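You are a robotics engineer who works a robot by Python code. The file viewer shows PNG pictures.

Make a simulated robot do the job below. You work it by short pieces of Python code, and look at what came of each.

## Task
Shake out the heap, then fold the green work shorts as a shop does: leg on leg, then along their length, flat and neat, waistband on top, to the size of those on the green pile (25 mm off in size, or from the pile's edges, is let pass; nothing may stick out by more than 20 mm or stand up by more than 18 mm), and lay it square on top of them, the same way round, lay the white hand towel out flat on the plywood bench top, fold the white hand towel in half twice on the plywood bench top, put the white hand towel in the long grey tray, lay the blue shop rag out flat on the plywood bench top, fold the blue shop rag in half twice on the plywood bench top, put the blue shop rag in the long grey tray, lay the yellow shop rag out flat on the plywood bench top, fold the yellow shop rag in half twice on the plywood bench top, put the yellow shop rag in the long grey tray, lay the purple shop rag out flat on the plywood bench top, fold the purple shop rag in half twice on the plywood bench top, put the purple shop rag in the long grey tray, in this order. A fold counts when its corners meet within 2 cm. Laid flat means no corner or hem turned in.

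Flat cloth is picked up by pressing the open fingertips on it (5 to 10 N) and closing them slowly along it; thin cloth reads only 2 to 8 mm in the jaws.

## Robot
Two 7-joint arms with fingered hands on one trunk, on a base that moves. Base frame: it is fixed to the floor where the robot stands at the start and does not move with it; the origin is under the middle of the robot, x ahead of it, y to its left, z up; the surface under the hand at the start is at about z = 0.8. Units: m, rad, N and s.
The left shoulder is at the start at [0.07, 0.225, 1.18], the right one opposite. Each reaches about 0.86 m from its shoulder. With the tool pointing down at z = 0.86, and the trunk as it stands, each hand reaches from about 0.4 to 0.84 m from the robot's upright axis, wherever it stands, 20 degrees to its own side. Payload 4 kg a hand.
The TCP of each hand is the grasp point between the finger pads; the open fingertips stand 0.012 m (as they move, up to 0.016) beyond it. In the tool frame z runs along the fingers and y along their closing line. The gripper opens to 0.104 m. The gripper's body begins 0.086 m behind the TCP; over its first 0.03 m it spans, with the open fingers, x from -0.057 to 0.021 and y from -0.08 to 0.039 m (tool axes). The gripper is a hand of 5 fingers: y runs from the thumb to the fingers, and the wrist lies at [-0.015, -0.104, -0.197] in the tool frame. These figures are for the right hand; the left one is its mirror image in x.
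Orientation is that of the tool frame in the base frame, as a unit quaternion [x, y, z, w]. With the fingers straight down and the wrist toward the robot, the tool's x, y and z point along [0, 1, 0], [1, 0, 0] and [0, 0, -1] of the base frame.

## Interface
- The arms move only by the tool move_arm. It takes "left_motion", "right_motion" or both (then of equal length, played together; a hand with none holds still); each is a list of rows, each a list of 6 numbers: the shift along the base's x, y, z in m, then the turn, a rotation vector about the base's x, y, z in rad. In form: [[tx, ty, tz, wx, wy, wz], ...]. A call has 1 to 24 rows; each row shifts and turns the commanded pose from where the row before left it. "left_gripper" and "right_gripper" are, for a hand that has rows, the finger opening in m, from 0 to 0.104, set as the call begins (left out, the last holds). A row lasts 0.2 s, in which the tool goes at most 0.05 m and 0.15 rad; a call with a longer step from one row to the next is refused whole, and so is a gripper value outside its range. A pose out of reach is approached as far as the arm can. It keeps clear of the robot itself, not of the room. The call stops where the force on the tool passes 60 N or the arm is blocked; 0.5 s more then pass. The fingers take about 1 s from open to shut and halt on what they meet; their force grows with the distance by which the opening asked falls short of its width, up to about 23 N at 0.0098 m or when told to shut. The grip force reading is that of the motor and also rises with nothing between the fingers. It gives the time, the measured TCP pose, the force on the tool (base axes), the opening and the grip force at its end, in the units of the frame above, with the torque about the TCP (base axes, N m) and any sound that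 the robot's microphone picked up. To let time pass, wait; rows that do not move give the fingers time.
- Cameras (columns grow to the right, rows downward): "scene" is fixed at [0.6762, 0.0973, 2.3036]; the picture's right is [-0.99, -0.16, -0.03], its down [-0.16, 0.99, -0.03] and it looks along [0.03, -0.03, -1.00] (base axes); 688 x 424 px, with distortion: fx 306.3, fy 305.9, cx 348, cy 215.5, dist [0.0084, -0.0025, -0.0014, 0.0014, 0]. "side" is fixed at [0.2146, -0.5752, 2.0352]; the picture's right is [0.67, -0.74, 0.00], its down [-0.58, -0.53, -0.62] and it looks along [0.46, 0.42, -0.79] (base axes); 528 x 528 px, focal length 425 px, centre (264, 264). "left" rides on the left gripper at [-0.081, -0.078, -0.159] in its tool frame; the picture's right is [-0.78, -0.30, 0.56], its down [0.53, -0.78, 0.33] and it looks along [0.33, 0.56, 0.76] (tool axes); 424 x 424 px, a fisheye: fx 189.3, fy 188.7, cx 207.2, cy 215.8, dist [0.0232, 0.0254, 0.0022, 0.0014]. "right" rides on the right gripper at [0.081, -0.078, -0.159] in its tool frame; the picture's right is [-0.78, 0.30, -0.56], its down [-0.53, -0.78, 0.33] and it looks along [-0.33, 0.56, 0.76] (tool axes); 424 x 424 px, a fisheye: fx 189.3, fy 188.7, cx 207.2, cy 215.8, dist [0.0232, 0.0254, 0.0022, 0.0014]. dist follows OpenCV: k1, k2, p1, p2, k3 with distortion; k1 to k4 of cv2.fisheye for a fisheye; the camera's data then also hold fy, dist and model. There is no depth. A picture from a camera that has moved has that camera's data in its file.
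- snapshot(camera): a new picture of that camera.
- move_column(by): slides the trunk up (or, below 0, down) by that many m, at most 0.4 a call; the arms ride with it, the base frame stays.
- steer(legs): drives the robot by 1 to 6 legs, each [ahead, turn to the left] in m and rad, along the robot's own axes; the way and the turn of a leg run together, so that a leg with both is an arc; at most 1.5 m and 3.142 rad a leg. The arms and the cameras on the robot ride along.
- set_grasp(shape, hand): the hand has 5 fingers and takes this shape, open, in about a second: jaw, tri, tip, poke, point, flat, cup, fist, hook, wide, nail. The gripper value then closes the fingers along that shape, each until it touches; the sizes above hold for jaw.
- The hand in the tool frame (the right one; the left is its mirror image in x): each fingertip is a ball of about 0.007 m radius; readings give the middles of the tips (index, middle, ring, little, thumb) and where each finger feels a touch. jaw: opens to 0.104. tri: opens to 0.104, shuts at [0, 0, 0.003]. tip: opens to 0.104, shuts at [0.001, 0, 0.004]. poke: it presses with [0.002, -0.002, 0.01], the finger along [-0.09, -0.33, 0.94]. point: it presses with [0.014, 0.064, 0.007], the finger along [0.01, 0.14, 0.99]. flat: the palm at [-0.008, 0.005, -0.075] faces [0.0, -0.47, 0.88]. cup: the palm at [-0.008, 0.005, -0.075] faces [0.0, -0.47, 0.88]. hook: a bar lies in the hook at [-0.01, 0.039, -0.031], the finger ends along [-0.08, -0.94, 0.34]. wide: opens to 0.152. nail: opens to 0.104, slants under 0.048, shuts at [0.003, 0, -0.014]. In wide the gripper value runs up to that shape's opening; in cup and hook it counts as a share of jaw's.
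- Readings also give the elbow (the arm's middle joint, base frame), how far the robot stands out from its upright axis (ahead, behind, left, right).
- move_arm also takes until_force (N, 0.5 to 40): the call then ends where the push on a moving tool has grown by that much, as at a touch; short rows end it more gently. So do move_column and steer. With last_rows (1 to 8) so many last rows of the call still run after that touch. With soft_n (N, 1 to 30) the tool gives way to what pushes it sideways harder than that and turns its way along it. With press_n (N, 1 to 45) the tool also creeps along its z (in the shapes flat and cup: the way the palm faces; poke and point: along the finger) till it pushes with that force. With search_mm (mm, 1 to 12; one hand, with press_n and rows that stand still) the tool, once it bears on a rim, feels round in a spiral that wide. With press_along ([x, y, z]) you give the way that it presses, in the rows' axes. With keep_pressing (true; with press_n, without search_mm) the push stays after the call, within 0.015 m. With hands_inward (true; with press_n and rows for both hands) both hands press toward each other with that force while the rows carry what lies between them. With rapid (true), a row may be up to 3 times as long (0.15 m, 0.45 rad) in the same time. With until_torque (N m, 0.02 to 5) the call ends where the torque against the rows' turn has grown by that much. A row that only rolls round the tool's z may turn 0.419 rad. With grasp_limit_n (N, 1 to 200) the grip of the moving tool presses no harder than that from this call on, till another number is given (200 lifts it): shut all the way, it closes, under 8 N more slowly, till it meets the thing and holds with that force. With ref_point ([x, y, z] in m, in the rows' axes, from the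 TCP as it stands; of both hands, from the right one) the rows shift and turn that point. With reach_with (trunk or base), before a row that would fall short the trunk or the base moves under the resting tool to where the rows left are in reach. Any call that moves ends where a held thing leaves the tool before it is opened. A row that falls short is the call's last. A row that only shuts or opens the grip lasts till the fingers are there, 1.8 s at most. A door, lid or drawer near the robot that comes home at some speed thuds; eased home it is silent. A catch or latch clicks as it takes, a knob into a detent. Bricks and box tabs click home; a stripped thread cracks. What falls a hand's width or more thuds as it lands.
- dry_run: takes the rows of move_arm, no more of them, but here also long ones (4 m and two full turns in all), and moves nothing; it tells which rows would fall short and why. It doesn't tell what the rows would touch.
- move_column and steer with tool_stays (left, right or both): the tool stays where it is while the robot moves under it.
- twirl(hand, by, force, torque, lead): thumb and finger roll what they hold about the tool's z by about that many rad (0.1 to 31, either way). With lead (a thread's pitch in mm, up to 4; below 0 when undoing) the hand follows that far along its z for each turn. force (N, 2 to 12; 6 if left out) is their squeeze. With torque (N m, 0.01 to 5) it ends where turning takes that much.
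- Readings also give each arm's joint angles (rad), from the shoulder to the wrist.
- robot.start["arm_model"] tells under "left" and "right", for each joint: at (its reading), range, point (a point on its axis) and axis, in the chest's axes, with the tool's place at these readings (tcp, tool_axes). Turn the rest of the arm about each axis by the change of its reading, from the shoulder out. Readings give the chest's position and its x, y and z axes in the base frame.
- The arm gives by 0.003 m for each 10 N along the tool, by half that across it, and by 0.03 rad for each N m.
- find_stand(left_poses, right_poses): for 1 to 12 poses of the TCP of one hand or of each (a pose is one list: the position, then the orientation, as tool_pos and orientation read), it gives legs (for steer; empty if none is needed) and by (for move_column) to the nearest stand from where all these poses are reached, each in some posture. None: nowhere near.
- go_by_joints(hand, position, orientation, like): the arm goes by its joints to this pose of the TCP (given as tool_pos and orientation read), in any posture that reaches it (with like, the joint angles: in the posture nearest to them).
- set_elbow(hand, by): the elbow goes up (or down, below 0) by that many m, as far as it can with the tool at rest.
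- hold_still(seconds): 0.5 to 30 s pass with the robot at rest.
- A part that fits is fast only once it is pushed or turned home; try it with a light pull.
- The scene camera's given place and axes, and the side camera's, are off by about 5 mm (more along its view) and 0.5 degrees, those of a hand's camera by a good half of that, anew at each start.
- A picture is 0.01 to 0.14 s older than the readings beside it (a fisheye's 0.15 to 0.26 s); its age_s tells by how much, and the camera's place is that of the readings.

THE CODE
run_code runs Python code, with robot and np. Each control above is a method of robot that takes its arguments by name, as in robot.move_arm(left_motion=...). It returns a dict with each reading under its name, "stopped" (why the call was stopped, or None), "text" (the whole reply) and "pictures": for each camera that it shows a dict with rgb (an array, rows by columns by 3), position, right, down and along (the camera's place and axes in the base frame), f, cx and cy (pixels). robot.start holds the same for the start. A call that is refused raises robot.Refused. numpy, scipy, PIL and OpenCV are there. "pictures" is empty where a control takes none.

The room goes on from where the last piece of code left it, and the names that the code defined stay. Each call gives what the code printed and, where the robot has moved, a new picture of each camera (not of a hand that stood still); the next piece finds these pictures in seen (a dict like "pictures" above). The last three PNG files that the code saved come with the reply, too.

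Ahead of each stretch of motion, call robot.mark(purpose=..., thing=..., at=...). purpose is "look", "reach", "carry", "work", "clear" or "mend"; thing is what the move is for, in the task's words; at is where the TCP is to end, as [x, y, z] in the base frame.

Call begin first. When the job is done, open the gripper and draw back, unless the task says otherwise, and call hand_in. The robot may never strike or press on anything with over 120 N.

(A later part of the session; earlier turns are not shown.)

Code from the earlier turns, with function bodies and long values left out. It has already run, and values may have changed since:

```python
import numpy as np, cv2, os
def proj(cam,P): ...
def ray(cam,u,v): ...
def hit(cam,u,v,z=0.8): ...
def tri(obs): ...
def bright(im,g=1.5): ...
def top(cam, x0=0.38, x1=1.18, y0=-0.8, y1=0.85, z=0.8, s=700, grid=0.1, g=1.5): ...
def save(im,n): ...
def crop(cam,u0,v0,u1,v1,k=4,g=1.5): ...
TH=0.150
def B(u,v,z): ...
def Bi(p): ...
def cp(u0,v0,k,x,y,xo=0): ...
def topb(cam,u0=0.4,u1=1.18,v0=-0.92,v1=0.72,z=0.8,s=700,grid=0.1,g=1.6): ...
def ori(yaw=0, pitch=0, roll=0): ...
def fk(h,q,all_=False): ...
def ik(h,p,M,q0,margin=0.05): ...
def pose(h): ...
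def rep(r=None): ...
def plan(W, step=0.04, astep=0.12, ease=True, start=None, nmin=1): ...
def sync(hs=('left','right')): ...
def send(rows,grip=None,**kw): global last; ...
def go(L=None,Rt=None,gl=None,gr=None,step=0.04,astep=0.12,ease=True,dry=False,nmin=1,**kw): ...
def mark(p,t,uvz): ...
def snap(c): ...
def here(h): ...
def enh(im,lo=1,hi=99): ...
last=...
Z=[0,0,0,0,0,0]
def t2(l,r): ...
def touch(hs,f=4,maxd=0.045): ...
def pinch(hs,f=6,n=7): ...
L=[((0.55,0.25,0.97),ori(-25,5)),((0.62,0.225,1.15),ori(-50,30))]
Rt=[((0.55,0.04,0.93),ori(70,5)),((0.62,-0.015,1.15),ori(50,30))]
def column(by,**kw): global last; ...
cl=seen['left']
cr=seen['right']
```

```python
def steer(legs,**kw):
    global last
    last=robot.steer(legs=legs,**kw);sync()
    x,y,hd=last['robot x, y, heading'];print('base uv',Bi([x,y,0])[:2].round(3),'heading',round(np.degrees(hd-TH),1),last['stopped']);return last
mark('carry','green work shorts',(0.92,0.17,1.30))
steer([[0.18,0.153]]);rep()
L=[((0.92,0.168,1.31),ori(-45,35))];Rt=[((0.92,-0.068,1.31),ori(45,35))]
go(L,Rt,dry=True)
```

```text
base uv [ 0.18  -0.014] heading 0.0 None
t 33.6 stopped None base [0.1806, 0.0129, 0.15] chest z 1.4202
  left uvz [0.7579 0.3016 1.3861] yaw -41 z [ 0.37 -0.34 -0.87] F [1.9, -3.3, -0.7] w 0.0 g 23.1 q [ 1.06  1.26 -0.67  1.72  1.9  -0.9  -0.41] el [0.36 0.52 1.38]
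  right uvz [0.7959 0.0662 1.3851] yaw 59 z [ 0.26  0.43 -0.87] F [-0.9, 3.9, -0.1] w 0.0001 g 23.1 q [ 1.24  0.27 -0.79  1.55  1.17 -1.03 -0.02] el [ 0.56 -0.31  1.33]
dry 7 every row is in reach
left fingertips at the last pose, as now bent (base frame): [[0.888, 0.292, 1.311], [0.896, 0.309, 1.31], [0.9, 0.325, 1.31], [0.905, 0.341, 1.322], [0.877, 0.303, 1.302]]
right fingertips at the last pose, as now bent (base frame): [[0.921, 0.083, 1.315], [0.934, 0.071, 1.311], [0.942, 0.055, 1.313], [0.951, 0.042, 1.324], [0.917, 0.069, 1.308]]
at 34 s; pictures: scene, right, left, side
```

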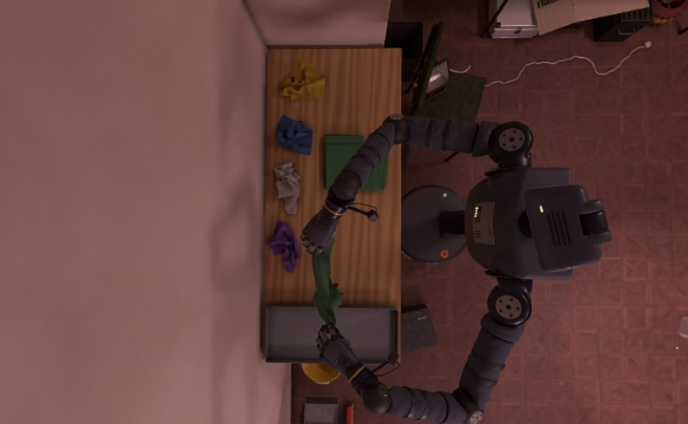

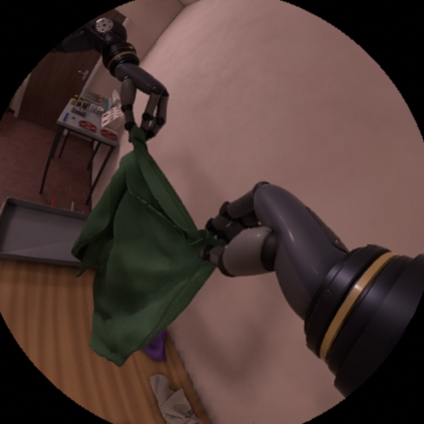

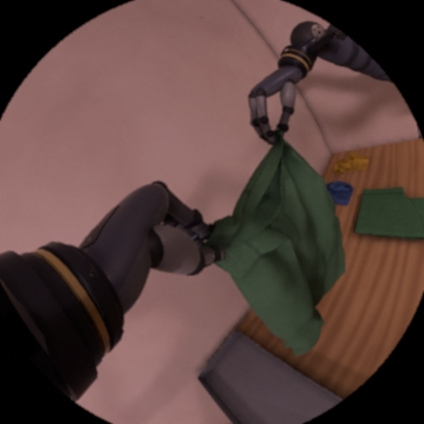

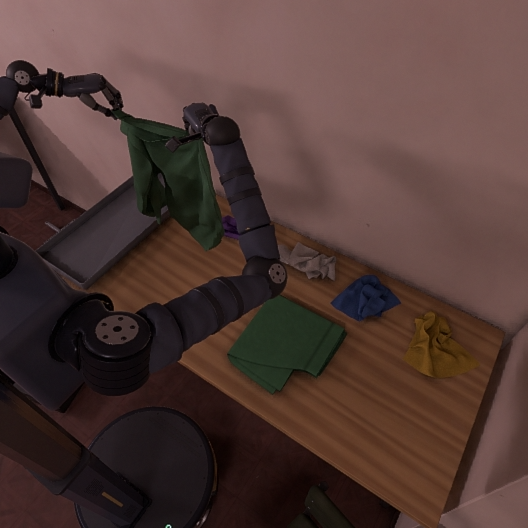

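```python
def plane(cam,p0,p1,z0=0.8,z1=1.45,ext=0.2,s=1100,g=2.6,grid=0.05):
    # vertical plane through p0 (left) and p1 (right), base coords
    d=(p1-p0).copy();d[2]=0;Ln=np.linalg.norm(d);d/=Ln
    W=int((Ln+2*ext)*s);H=int((z1-z0)*s)
    aa,zz=np.meshgrid(-ext+(np.arange(W)+.5)/s,z1-(np.arange(H)+.5)/s)
    P=p0[None,:]+aa.ravel()[:,None]*d;P[:,2]=zz.ravel()
    uv=proj(cam,P).astype(np.float32)
    im=bright(cv2.remap(np.ascontiguousarray(cam['rgb']),uv[:,0].reshape(H,W),uv[:,1].reshape(H,W),cv2.INTER_CUBIC),g)
    ov=im.copy()
    for z in np.arange(np.ceil(z0/grid)*grid,z1,grid):
        r=int((z1-z)*s);cv2.line(ov,(0,r),(W,r),(255,255,255),1)
    for a in np.arange(-ext,Ln+ext,grid):
        c=int((a+ext)*s);cv2.line(ov,(c,0),(c,H),(255,255,255),1)
    im=cv2.addWeighted(ov,0.2,im,0.8,0)
    for z in np.arange(np.ceil(z0/grid)*grid,z1,grid): cv2.putText(im,'%.2f'%z,(2,int((z1-z)*s)-2),0,0.4,(0,255,255),1)
    for a in np.arange(-ext,Ln+ext,grid): cv2.putText(im,'%.2f'%a,(int((a+ext)*s)+2,12),0,0.4,(0,255,255),1)
    return im
S={c:snap(c) for c in('side','left','right')}
pl,pr=pose('left')[0],pose('right')[0]
save(np.hstack([plane(S[c],pl,pr,s=850) for c in S]),'a')
save(crop(S['side'],100,90,250,260,6,2.6),'b')
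```

```text
at 36 s; pictures: a.png, b.png
```

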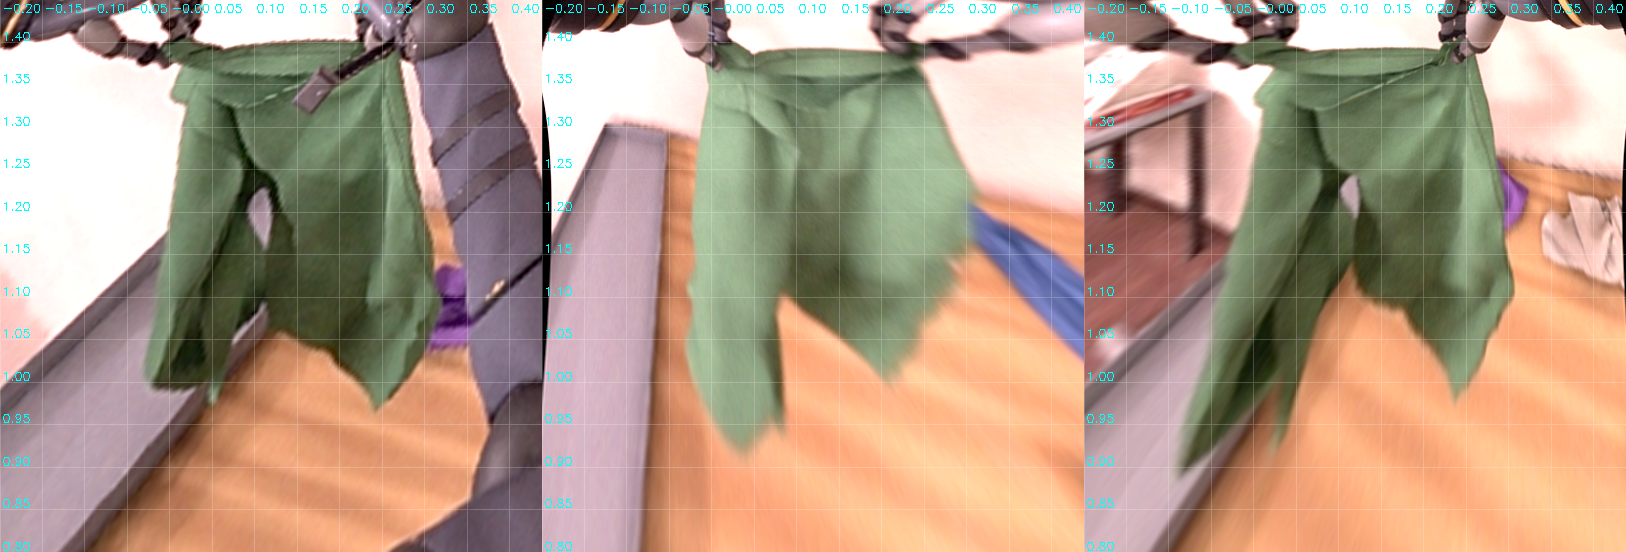

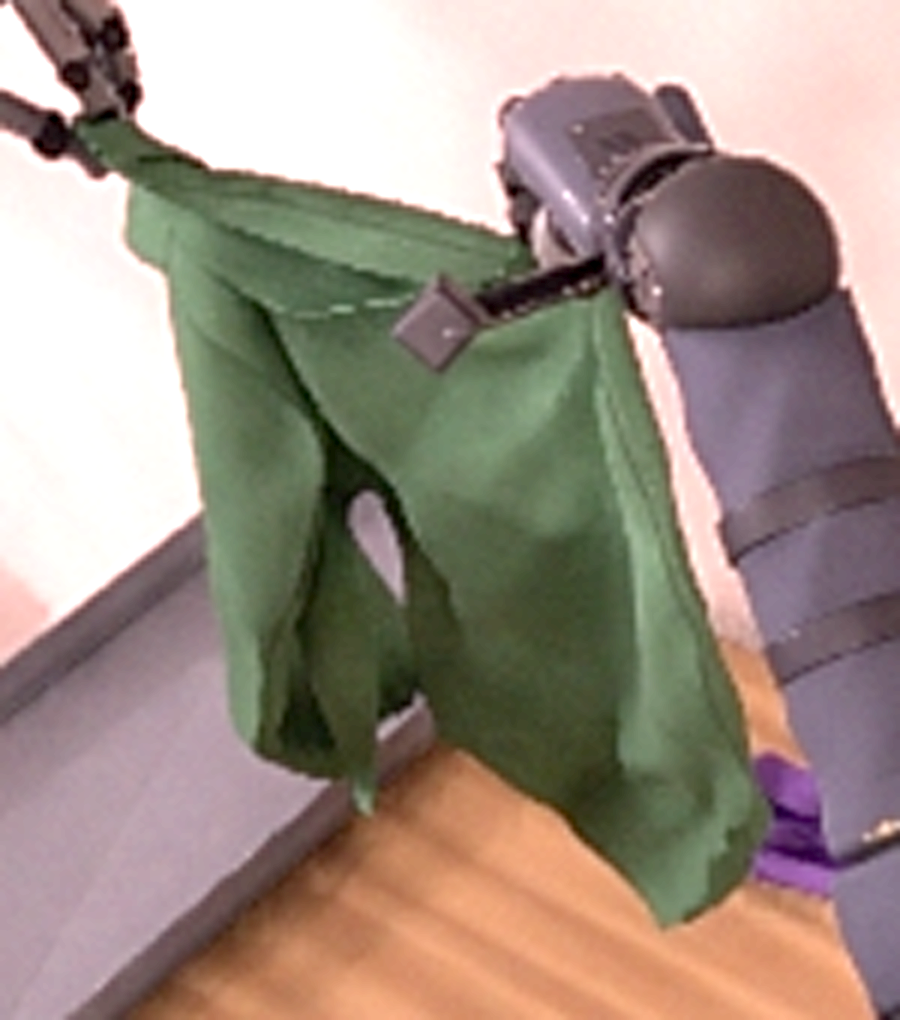

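```python
mark('work','green work shorts',(0.53,0.17,0.83))
L=[((0.92,0.168,1.386),ori(-45,30))];Rt=[((0.92,-0.068,1.386),ori(45,30))]
go(L,Rt,step=0.035)
column(-0.14);rep()
L=[((0.87,0.168,1.18),ori(-45,30)),((0.70,0.168,0.99),ori(-50,15)),((0.53,0.168,0.835),ori(-60,0))]
Rt=[((0.87,-0.068,1.18),ori(45,30)),((0.70,-0.068,0.99),ori(50,15)),((0.53,-0.068,0.835),ori(60,0))]
d=go(L,Rt,dry=True)
if 'every row' in d['text']:
    go(L,Rt,step=0.035);rep()
```

```text
t 40.7 stopped None base [0.1805, 0.0129, 0.15] chest z 1.2826
  left uvz [0.9204 0.1679 1.2485] yaw -45 z [ 0.35 -0.36 -0.86] F [1.0, -4.1, -1.7] w 0.0 g 22.5 q [ 1.36  0.61 -0.85  1.12  1.63 -0.95 -0.5 ] el [0.52 0.39 1.24]
  right uvz [ 0.9188 -0.0679  1.2471] yaw 45 z [ 0.36  0.35 -0.87] F [-1.1, 2.8, 0.5] w 0.0001 g 23.4 q [ 1.3   0.35 -0.71  1.19  1.23 -0.99 -0.24] el [ 0.56 -0.34  1.21]
dry 16 every row is in reach
left fingertips at the last pose, as now bent (base frame): [[0.498, 0.234, 0.827], [0.511, 0.249, 0.829], [0.519, 0.262, 0.832], [0.533, 0.27, 0.845], [0.489, 0.25, 0.829]]
right fingertips at the last pose, as now bent (base frame): [[0.533, 0.025, 0.831], [0.548, 0.015, 0.829], [0.561, 0.004, 0.835], [0.576, 0.0, 0.847], [0.533, 0.009, 0.833]]
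t 44.9 stopped None base [0.1805, 0.0129, 0.15] chest z 1.2792
  left uvz [0.5293 0.1678 0.8362] yaw -60 z [ 0.01 -0.01 -1.  ] F [2.1, -6.6, -0.6] w 0.0 g 22.8 q [ 0.44  1.13 -1.18  2.12  0.86 -0.6  -0.05] el [0.32 0.5  1.14]
  right uvz [ 0.53   -0.0664  0.8365] yaw 60 z [ 0.    0.01 -1.  ] F [-0.8, 5.5, -1.2] w 0.0001 g 22.9 q [ 0.35  0.72 -1.09  2.11  0.56 -0.95  0.12] el [ 0.35 -0.44  1.04]
at 45 s; pictures: scene, right, left, side
```

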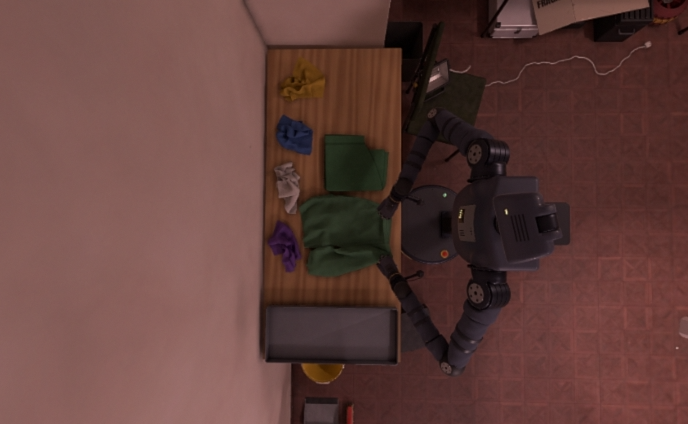

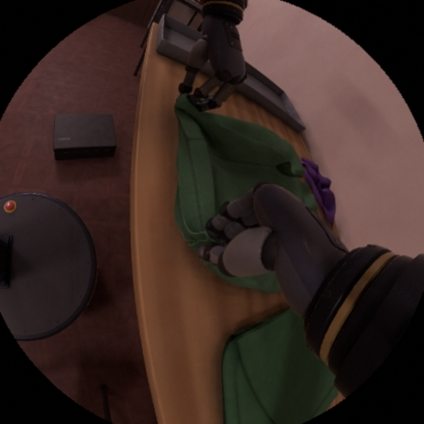

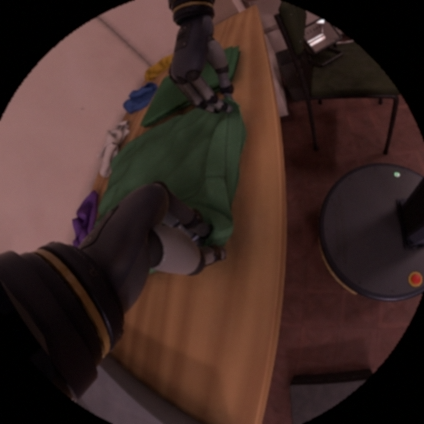

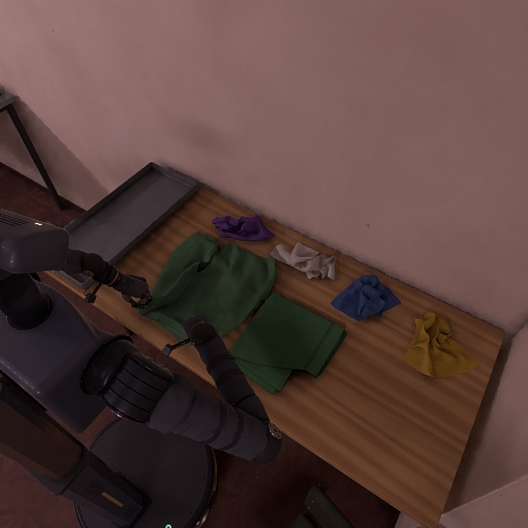

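```python
S=dict(seen)
save(np.hstack([topb(S[c],0.44,1.02,-0.22,0.4,z=0.805,s=1100,g=2.6,grid=0.05) for c in ('scene','side')]),'a')
save(np.hstack([crop(S['left'],90,80,290,290,4,3),crop(S['right'],140,80,340,290,4,3)]),'b')
save(np.hstack([enh(crop(S['left'],90,80,290,290,4,3)),enh(crop(S['right'],140,80,340,290,4,3))]),'c')
```

```text
at 45 s; pictures: a.png, b.png, c.png
```

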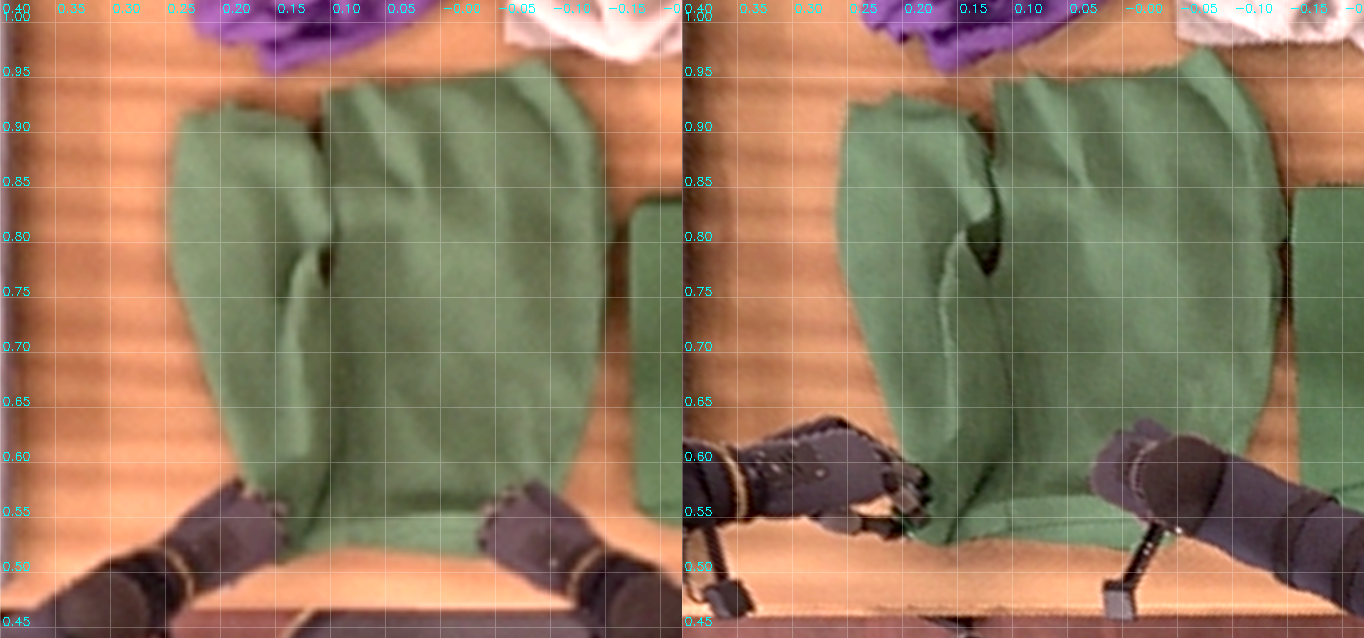

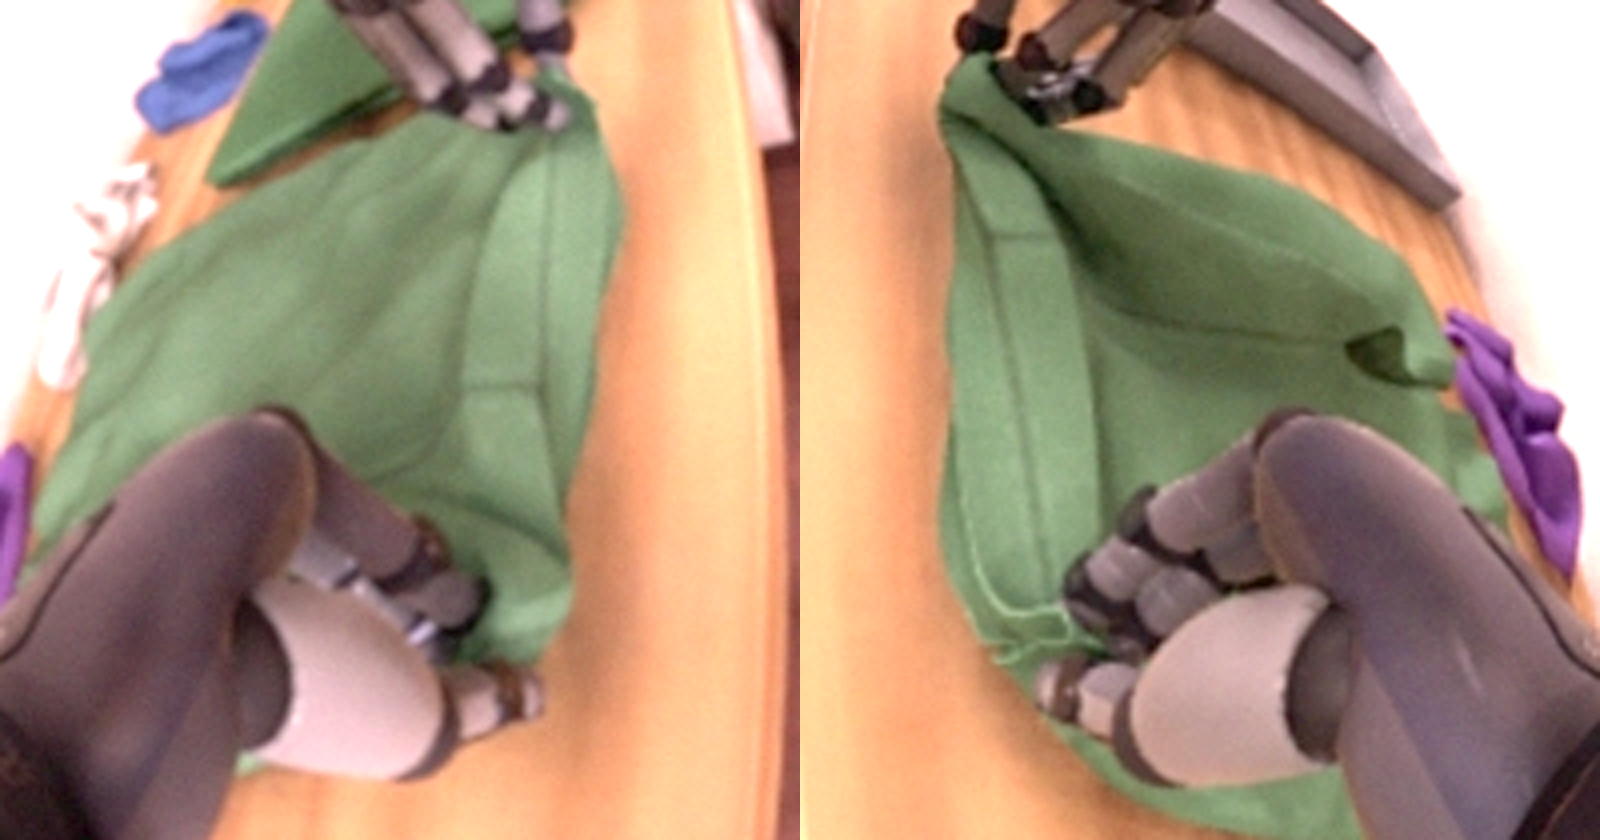

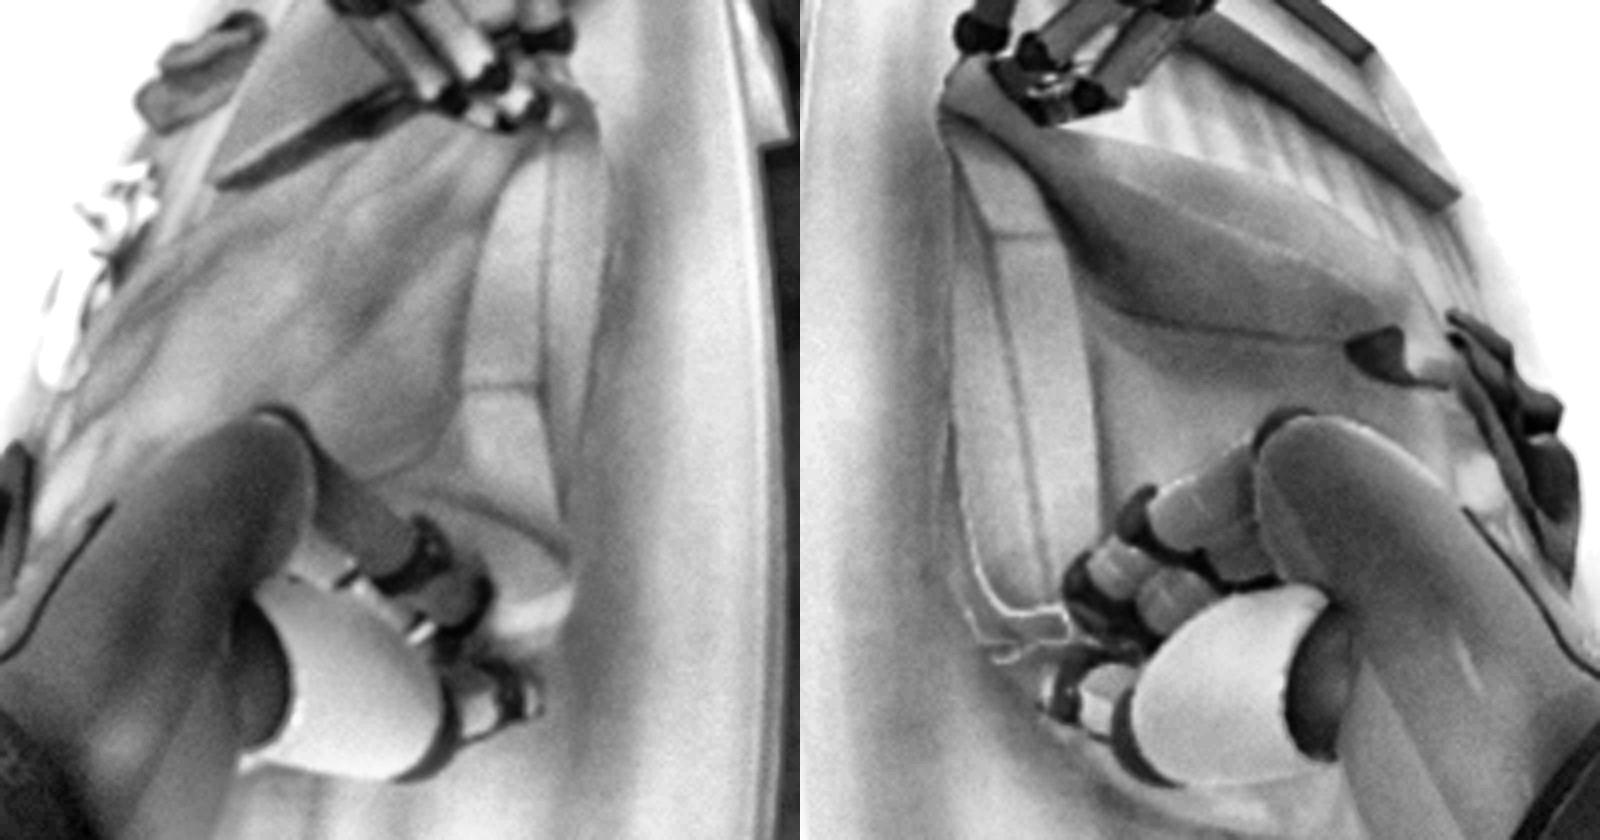

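```python
mark('work','green work shorts',(0.53,0.06,0.85))
L=[((0.53,0.12,0.85),ori(-62)),((0.53,0.06,0.85),ori(-65))]
d=go(L,dry=True)
go(L,step=0.025);rep()
S={c:snap(c) for c in('scene','side','left','right')}
save(np.hstack([topb(S[c],0.44,1.02,-0.22,0.4,z=0.805,s=1100,g=2.6,grid=0.05) for c in ('scene','side')]),'a')
save(np.hstack([crop(S['left'],90,130,290,340,4,3),crop(S['right'],140,80,340,290,4,3)]),'b')
```

```text
dry 4 every row is in reach
left fingertips at the last pose, as now bent (base frame): [[0.513, 0.128, 0.842], [0.526, 0.142, 0.844], [0.537, 0.153, 0.847], [0.551, 0.161, 0.86], [0.505, 0.143, 0.844]]
t 46.5 stopped None base [0.1805, 0.0129, 0.15] chest z 1.2815
  left uvz [0.528  0.0595 0.8482] yaw -65 z [-0.    0.01 -1.  ] F [0.6, 0.3, -1.0] w 0.0 g 23.4 q [ 0.52  0.82 -1.22  2.12  0.71 -0.88  0.07] el [0.37 0.44 1.08]
  right uvz [ 0.5294 -0.0678  0.8357] yaw 60 z [-0.  0. -1.] F [0.6, 1.2, 0.3] w 0.0001 g 23.2 q [ 0.35  0.72 -1.09  2.1   0.56 -0.95  0.12] el [ 0.35 -0.44  1.04]
at 47 s; pictures: scene, left, side, a.png, b.png
```

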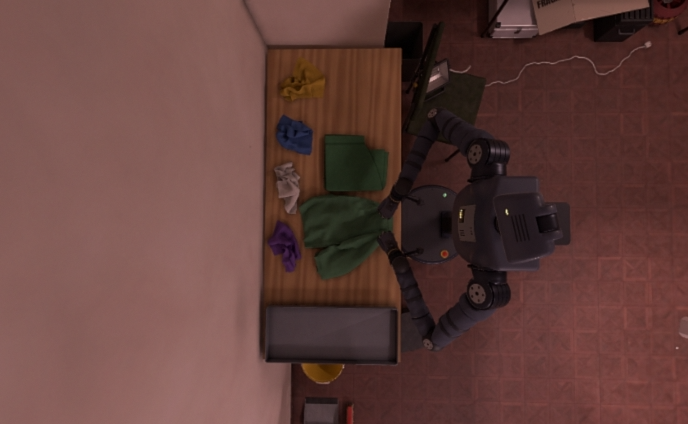

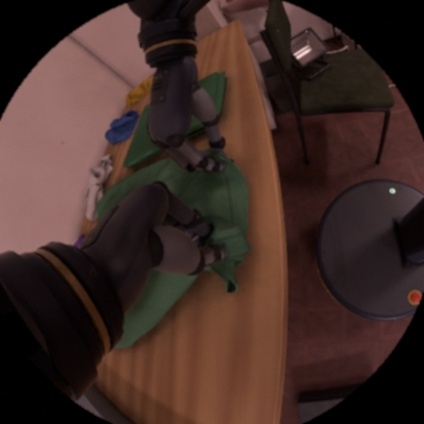

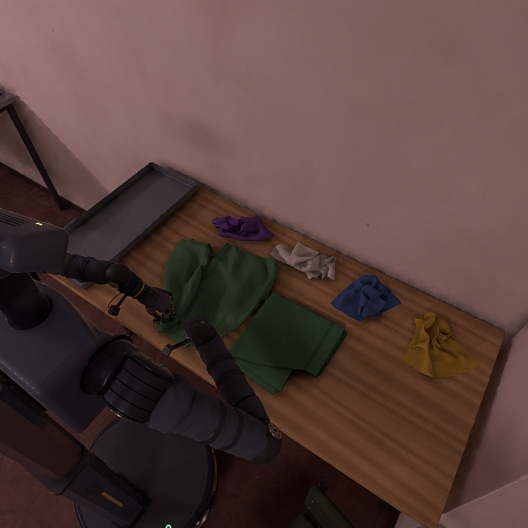

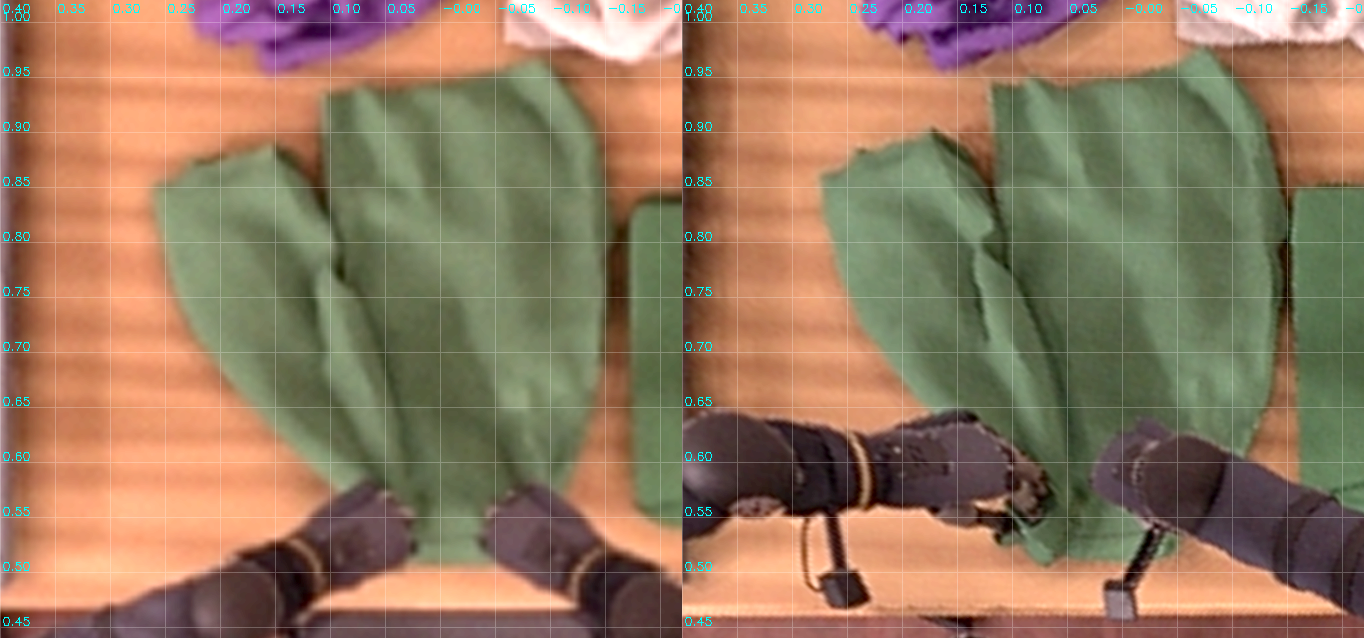

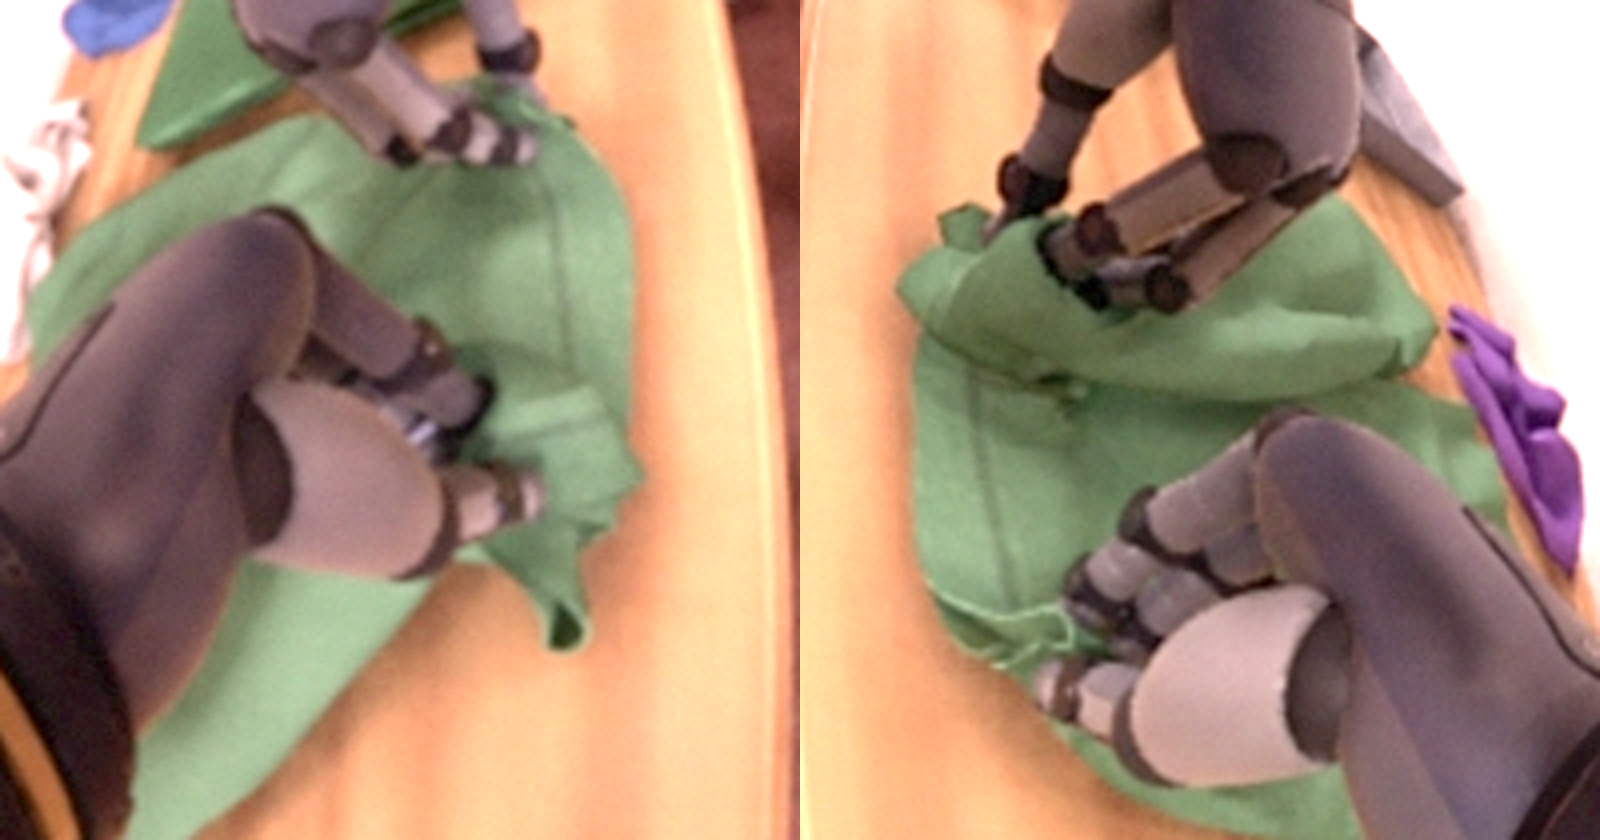

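```python
mark('reach','green work shorts',(0.54,0.16,0.93))
send({'left':[Z]*3},{'left':0.04})
go([((0.53,0.07,0.89),ori(-65)),((0.54,0.17,0.93),ori(-65))],gl=0.05,step=0.03);rep()
S={c:snap(c) for c in('scene','side','left','right')}
save(np.hstack([topb(S[c],0.44,1.02,-0.22,0.4,z=0.805,s=1100,g=2.6,grid=0.05) for c in ('scene','side')]),'a')
save(np.hstack([crop(S['left'],150,100,310,260,5,3),crop(S['right'],150,80,310,240,5,3)]),'b')
```

```text
t 49.6 stopped None base [0.1805, 0.0129, 0.15] chest z 1.2814
  left uvz [0.5393 0.1709 0.9287] yaw -65 z [ 0.  0. -1.] F [0.6, 0.1, 0.1] w 0.0488 g 0.1 q [ 0.61  1.23 -1.1   2.26  1.18 -0.78 -0.2 ] el [0.33 0.51 1.18]
  right uvz [ 0.5294 -0.0679  0.8357] yaw 60 z [-0.  0. -1.] F [1.0, 0.7, -0.1] w 0.0001 g 23.2 q [ 0.35  0.73 -1.09  2.1   0.56 -0.95  0.12] el [ 0.35 -0.44  1.04]
at 50 s; pictures: scene, left, side, a.png, b.png
```

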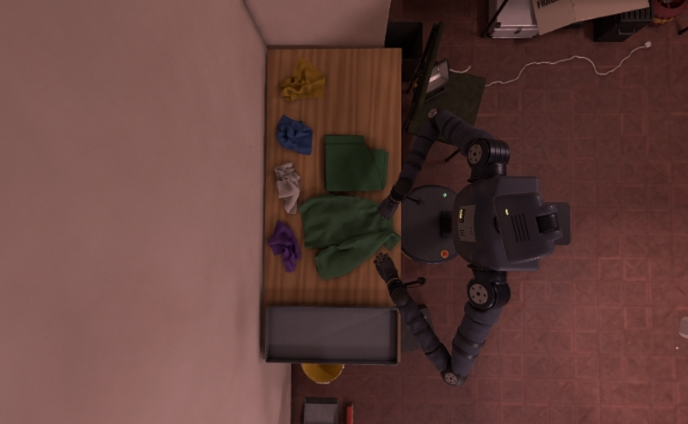

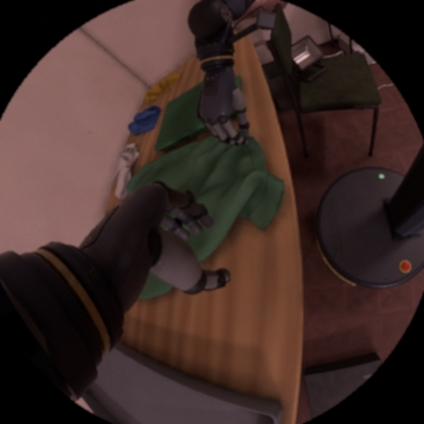

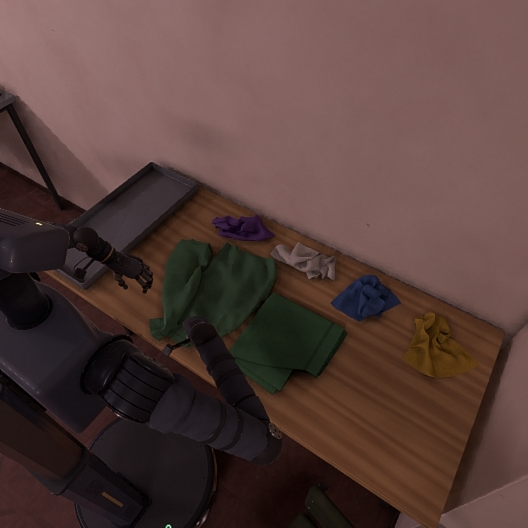

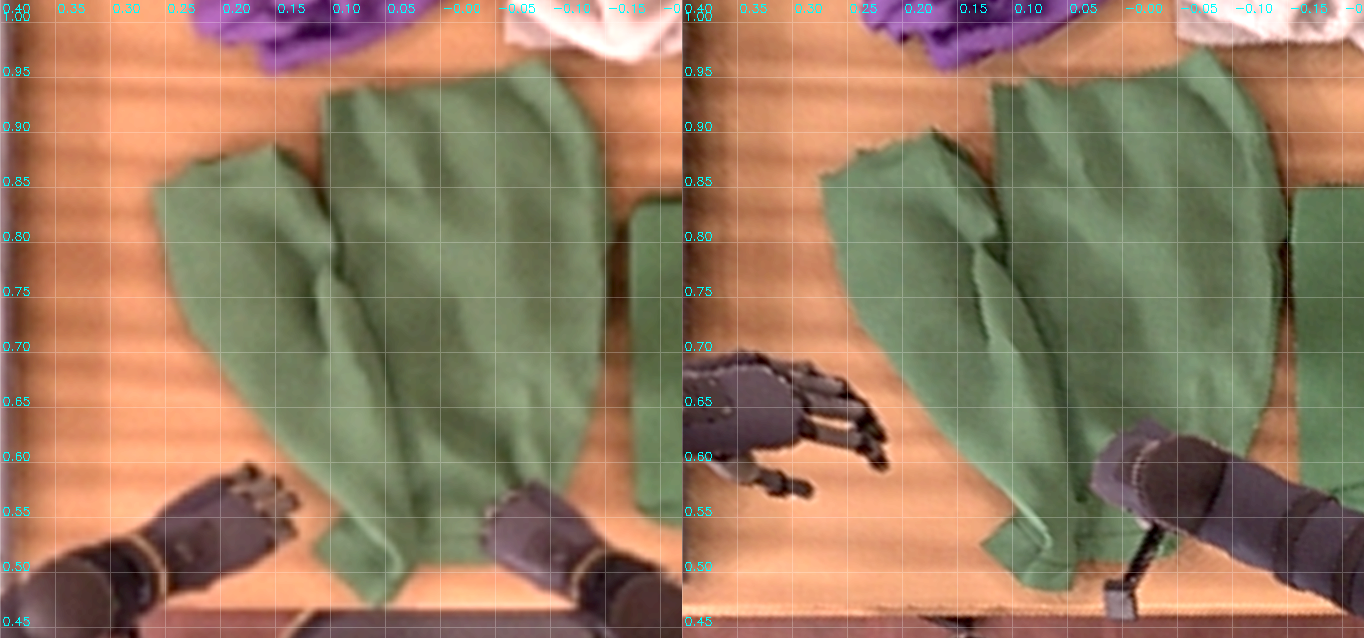

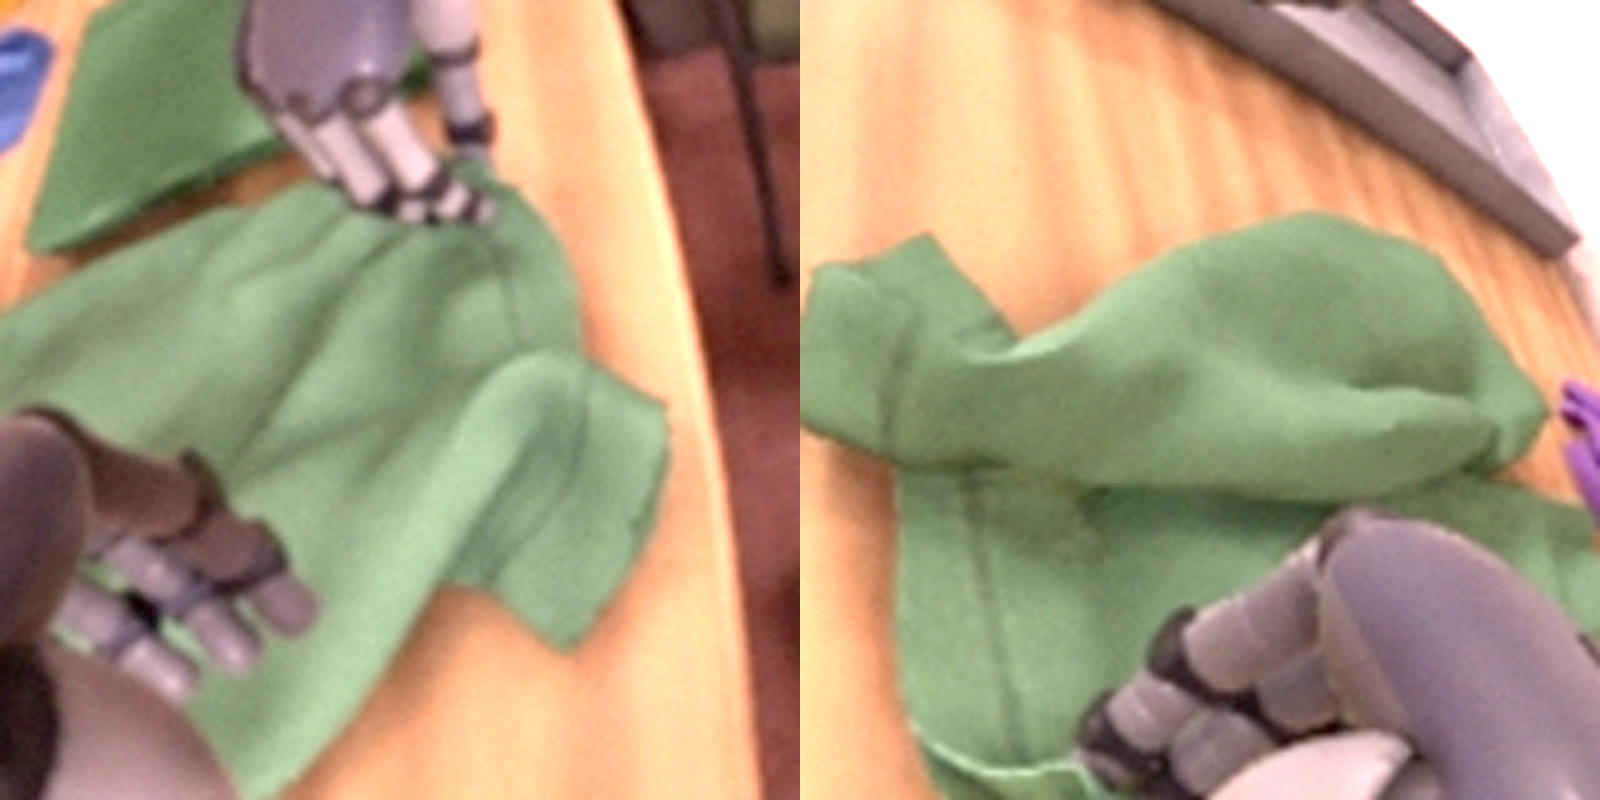

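```python
def T(*obs):
    p,e=tri(obs);return Bi(p).round(4),np.round(e,4)
print('corner',T((S['left'],*cp(150,100,5,568,652)),(S['right'],*cp(150,80,5,928,232,800))))
print('line',T((S['left'],*cp(150,100,5,490,588)),(S['right'],*cp(150,80,5,1000,325,800))))
print('fold',T((S['left'],*cp(150,100,5,667,405)),(S['right'],*cp(150,80,5,812,268,800))))
last=robot.set_grasp(shape='tri',hand='left');rep();print(last['left_fingertips'])
```

```text
corner (array([0.5189, 0.1191, 0.8151]), array([0.001, 0.001]))
line (array([0.5448, 0.0925, 0.8116]), array([0.0004, 0.0004]))
fold (array([0.473 , 0.0592, 0.8458]), array([0., 0.]))
t 50.5 stopped None base [0.1805, 0.0129, 0.15] chest z 1.2814
  left uvz [0.5392 0.1706 0.9286] yaw -65 z [ 0.  0. -1.] F [-0.1, -0.9, 0.8] w 0.0953 g 0.0 q [ 0.61  1.23 -1.1   2.26  1.18 -0.78 -0.19] el [0.33 0.52 1.18]
  right uvz [ 0.5293 -0.0677  0.8358] yaw 60 z [-0.  0. -1.] F [-0.3, 0.1, -0.1] w 0.0001 g 23.8 q [ 0.35  0.72 -1.09  2.1   0.56 -0.95  0.12] el [ 0.35 -0.44  1.04]
[[-0.0084, 0.0579, 0.0025], [0.0087, 0.0593, 0.004], [0.0252, -0.0066, -0.0501], [0.0354, -0.0093, -0.0574], [-0.0002, -0.0582, 0.0016]]
at 51 s; pictures: scene, left, side
```

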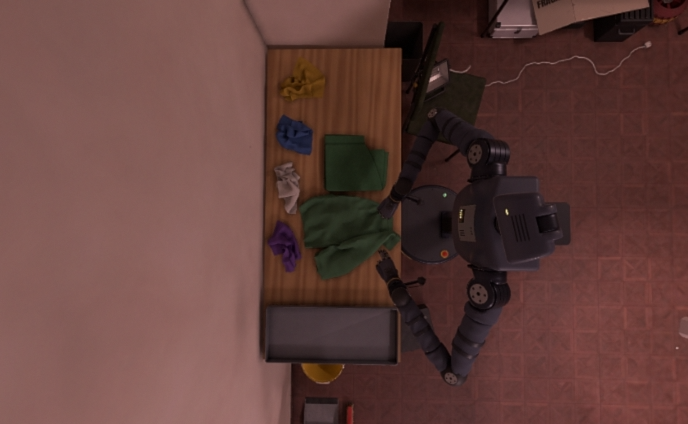

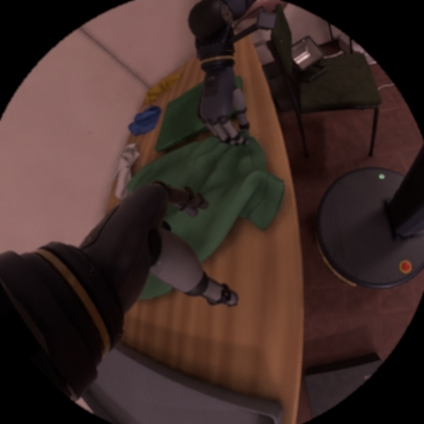

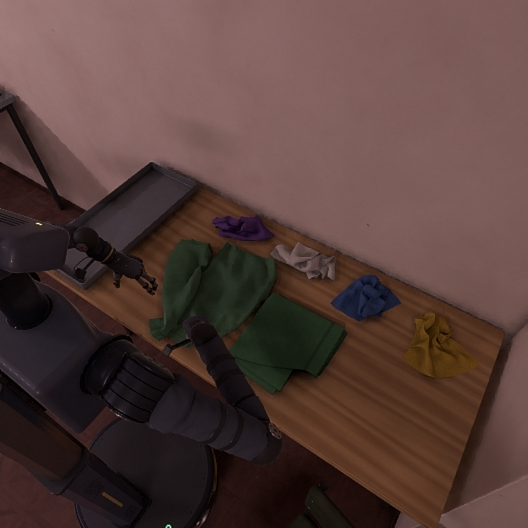

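```python
mark('reach','green work shorts',(0.527,0.099,0.812))
L=[((0.53,0.11,0.87),ori(-120)),((0.527,0.099,0.83),ori(-125))]
go(L,dry=True)
go(L,gl=0.042)
touch('left');rep()
pinch('left');rep();print(last['left_fingertips'])
```

```text
dry 11 every row is in reach
left fingertips at the last pose, as now bent (base frame): [[0.471, 0.128, 0.825], [0.487, 0.12, 0.824], [0.531, 0.172, 0.879], [0.542, 0.168, 0.888], [0.532, 0.229, 0.827]]
t 54.7 stopped stopped in row 4 (left hand): the force on the tool changed by as much as was asked; the commanded pose now lies on the row's line, as far along as the tool got base [0.1805, 0.0129, 0.15] chest z 1.2802
  left uvz [0.5262 0.0984 0.8165] yaw -125 z [ 0.  0. -1.] F [0.0, 0.1, 0.9] w 0.043 g 0.0 q [ 0.73  0.74 -1.31  1.76  1.56 -1.17 -1.38] el [0.42 0.42 1.09]
  right uvz [ 0.5291 -0.0676  0.8354] yaw 60 z [-0.  0. -1.] F [-0.2, 0.0, 0.4] w 0.0001 g 23.1 q [ 0.36  0.73 -1.09  2.11  0.56 -0.95  0.13] el [ 0.35 -0.44  1.04]
pinch z {'left': np.float64(0.816)} {'left': (0.0, 23.2, [-0.41, 0.17, 6.12])}
t 58.3 stopped None base [0.1805, 0.0129, 0.15] chest z 1.2802
  left uvz [0.5256 0.099  0.8149] yaw -125 z [ 0. -0. -1.] F [0.3, 0.6, 6.0] w 0.0 g 23.2 q [ 0.72  0.74 -1.31  1.75  1.55 -1.17 -1.39] el [0.42 0.42 1.09]
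  right uvz [ 0.5289 -0.0676  0.8356] yaw 60 z [-0.  0. -1.] F [0.3, -0.3, -0.6] w 0.0001 g 22.4 q [ 0.36  0.73 -1.09  2.11  0.56 -0.95  0.13] el [ 0.35 -0.44  1.04]
[[-0.0123, 0.003, 0.0037], [0.0079, 0.0085, 0.0035], [0.024, -0.0066, -0.063], [0.0351, -0.0083, -0.0689], [0.001, -0.0071, 0.0034]]
at 58 s; pictures: scene, left, side
```

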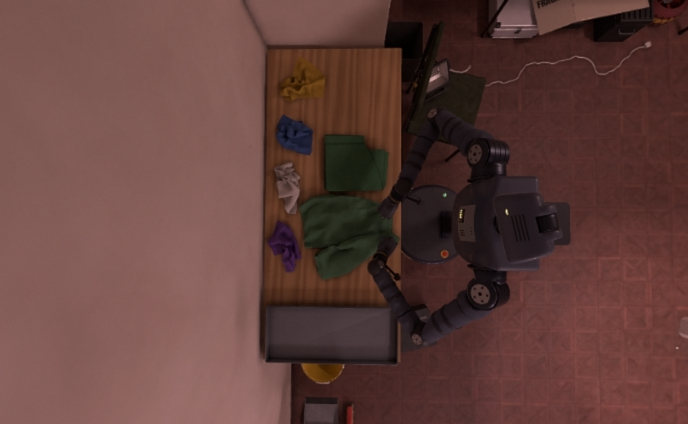

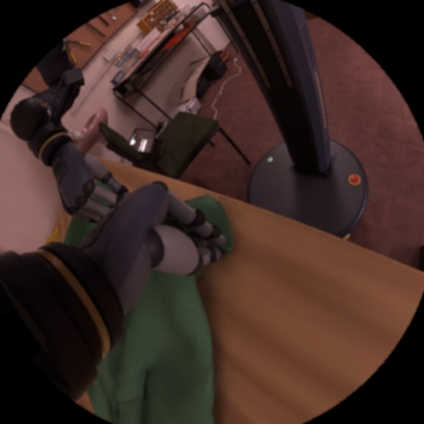

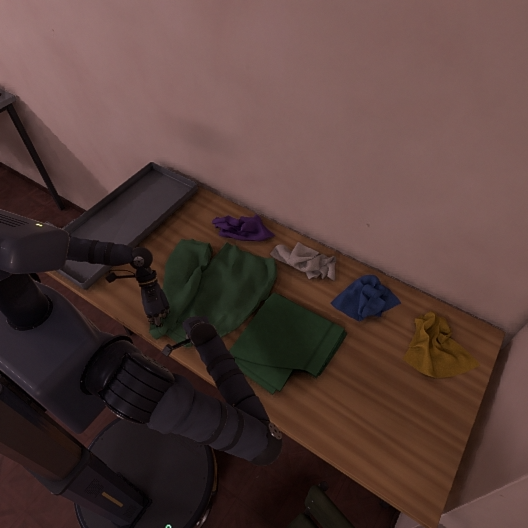

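```python
mark('work','green work shorts',(0.72,0.25,1.30))
L=[((0.535,0.14,0.87),ori(-110)),((0.60,0.235,1.02),ori(-70,10)),((0.72,0.25,1.30),ori(-50,35))]
Rt=[((0.535,-0.068,0.87),ori(60)),((0.60,-0.06,1.02),ori(58,10)),((0.72,-0.06,1.30),ori(50,35))]
d=go(L,Rt,dry=True)
if 'every row' in d['text']:
    go(L,Rt,step=0.035);rep()
    S={c:snap(c) for c in('side','left','right')}
    save(np.hstack([plane(S[c],pose('left')[0],pose('right')[0],z1=1.36,ext=0.15,s=850) for c in S]),'a')
```

```text
dry 17 every row is in reach
left fingertips at the last pose, as now bent (base frame): [[0.671, 0.344, 1.297], [0.687, 0.355, 1.301], [0.66, 0.401, 1.346], [0.664, 0.412, 1.351], [0.673, 0.358, 1.292]]
right fingertips at the last pose, as now bent (base frame): [[0.723, 0.061, 1.304], [0.735, 0.049, 1.301], [0.746, 0.036, 1.302], [0.756, 0.023, 1.313], [0.72, 0.047, 1.297]]
t 62.5 stopped None base [0.1805, 0.0129, 0.15] chest z 1.278
  left uvz [0.7217 0.2513 1.2973] yaw -50 z [ 0.37 -0.44 -0.82] F [0.2, -1.4, -1.5] w 0.0 g 22.7 q [ 1.17  1.27 -0.7   1.82  2.04 -0.9  -0.43] el [0.36 0.52 1.25]
  right uvz [ 0.7203 -0.0596  1.3013] yaw 50 z [ 0.37  0.44 -0.82] F [0.3, 1.0, -0.9] w 0.0001 g 23.1 q [ 1.14  0.6  -0.56  2.02  1.16 -1.18  0.26] el [ 0.51 -0.41  1.18]
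at 63 s; pictures: scene, right, left, side, a.png
```

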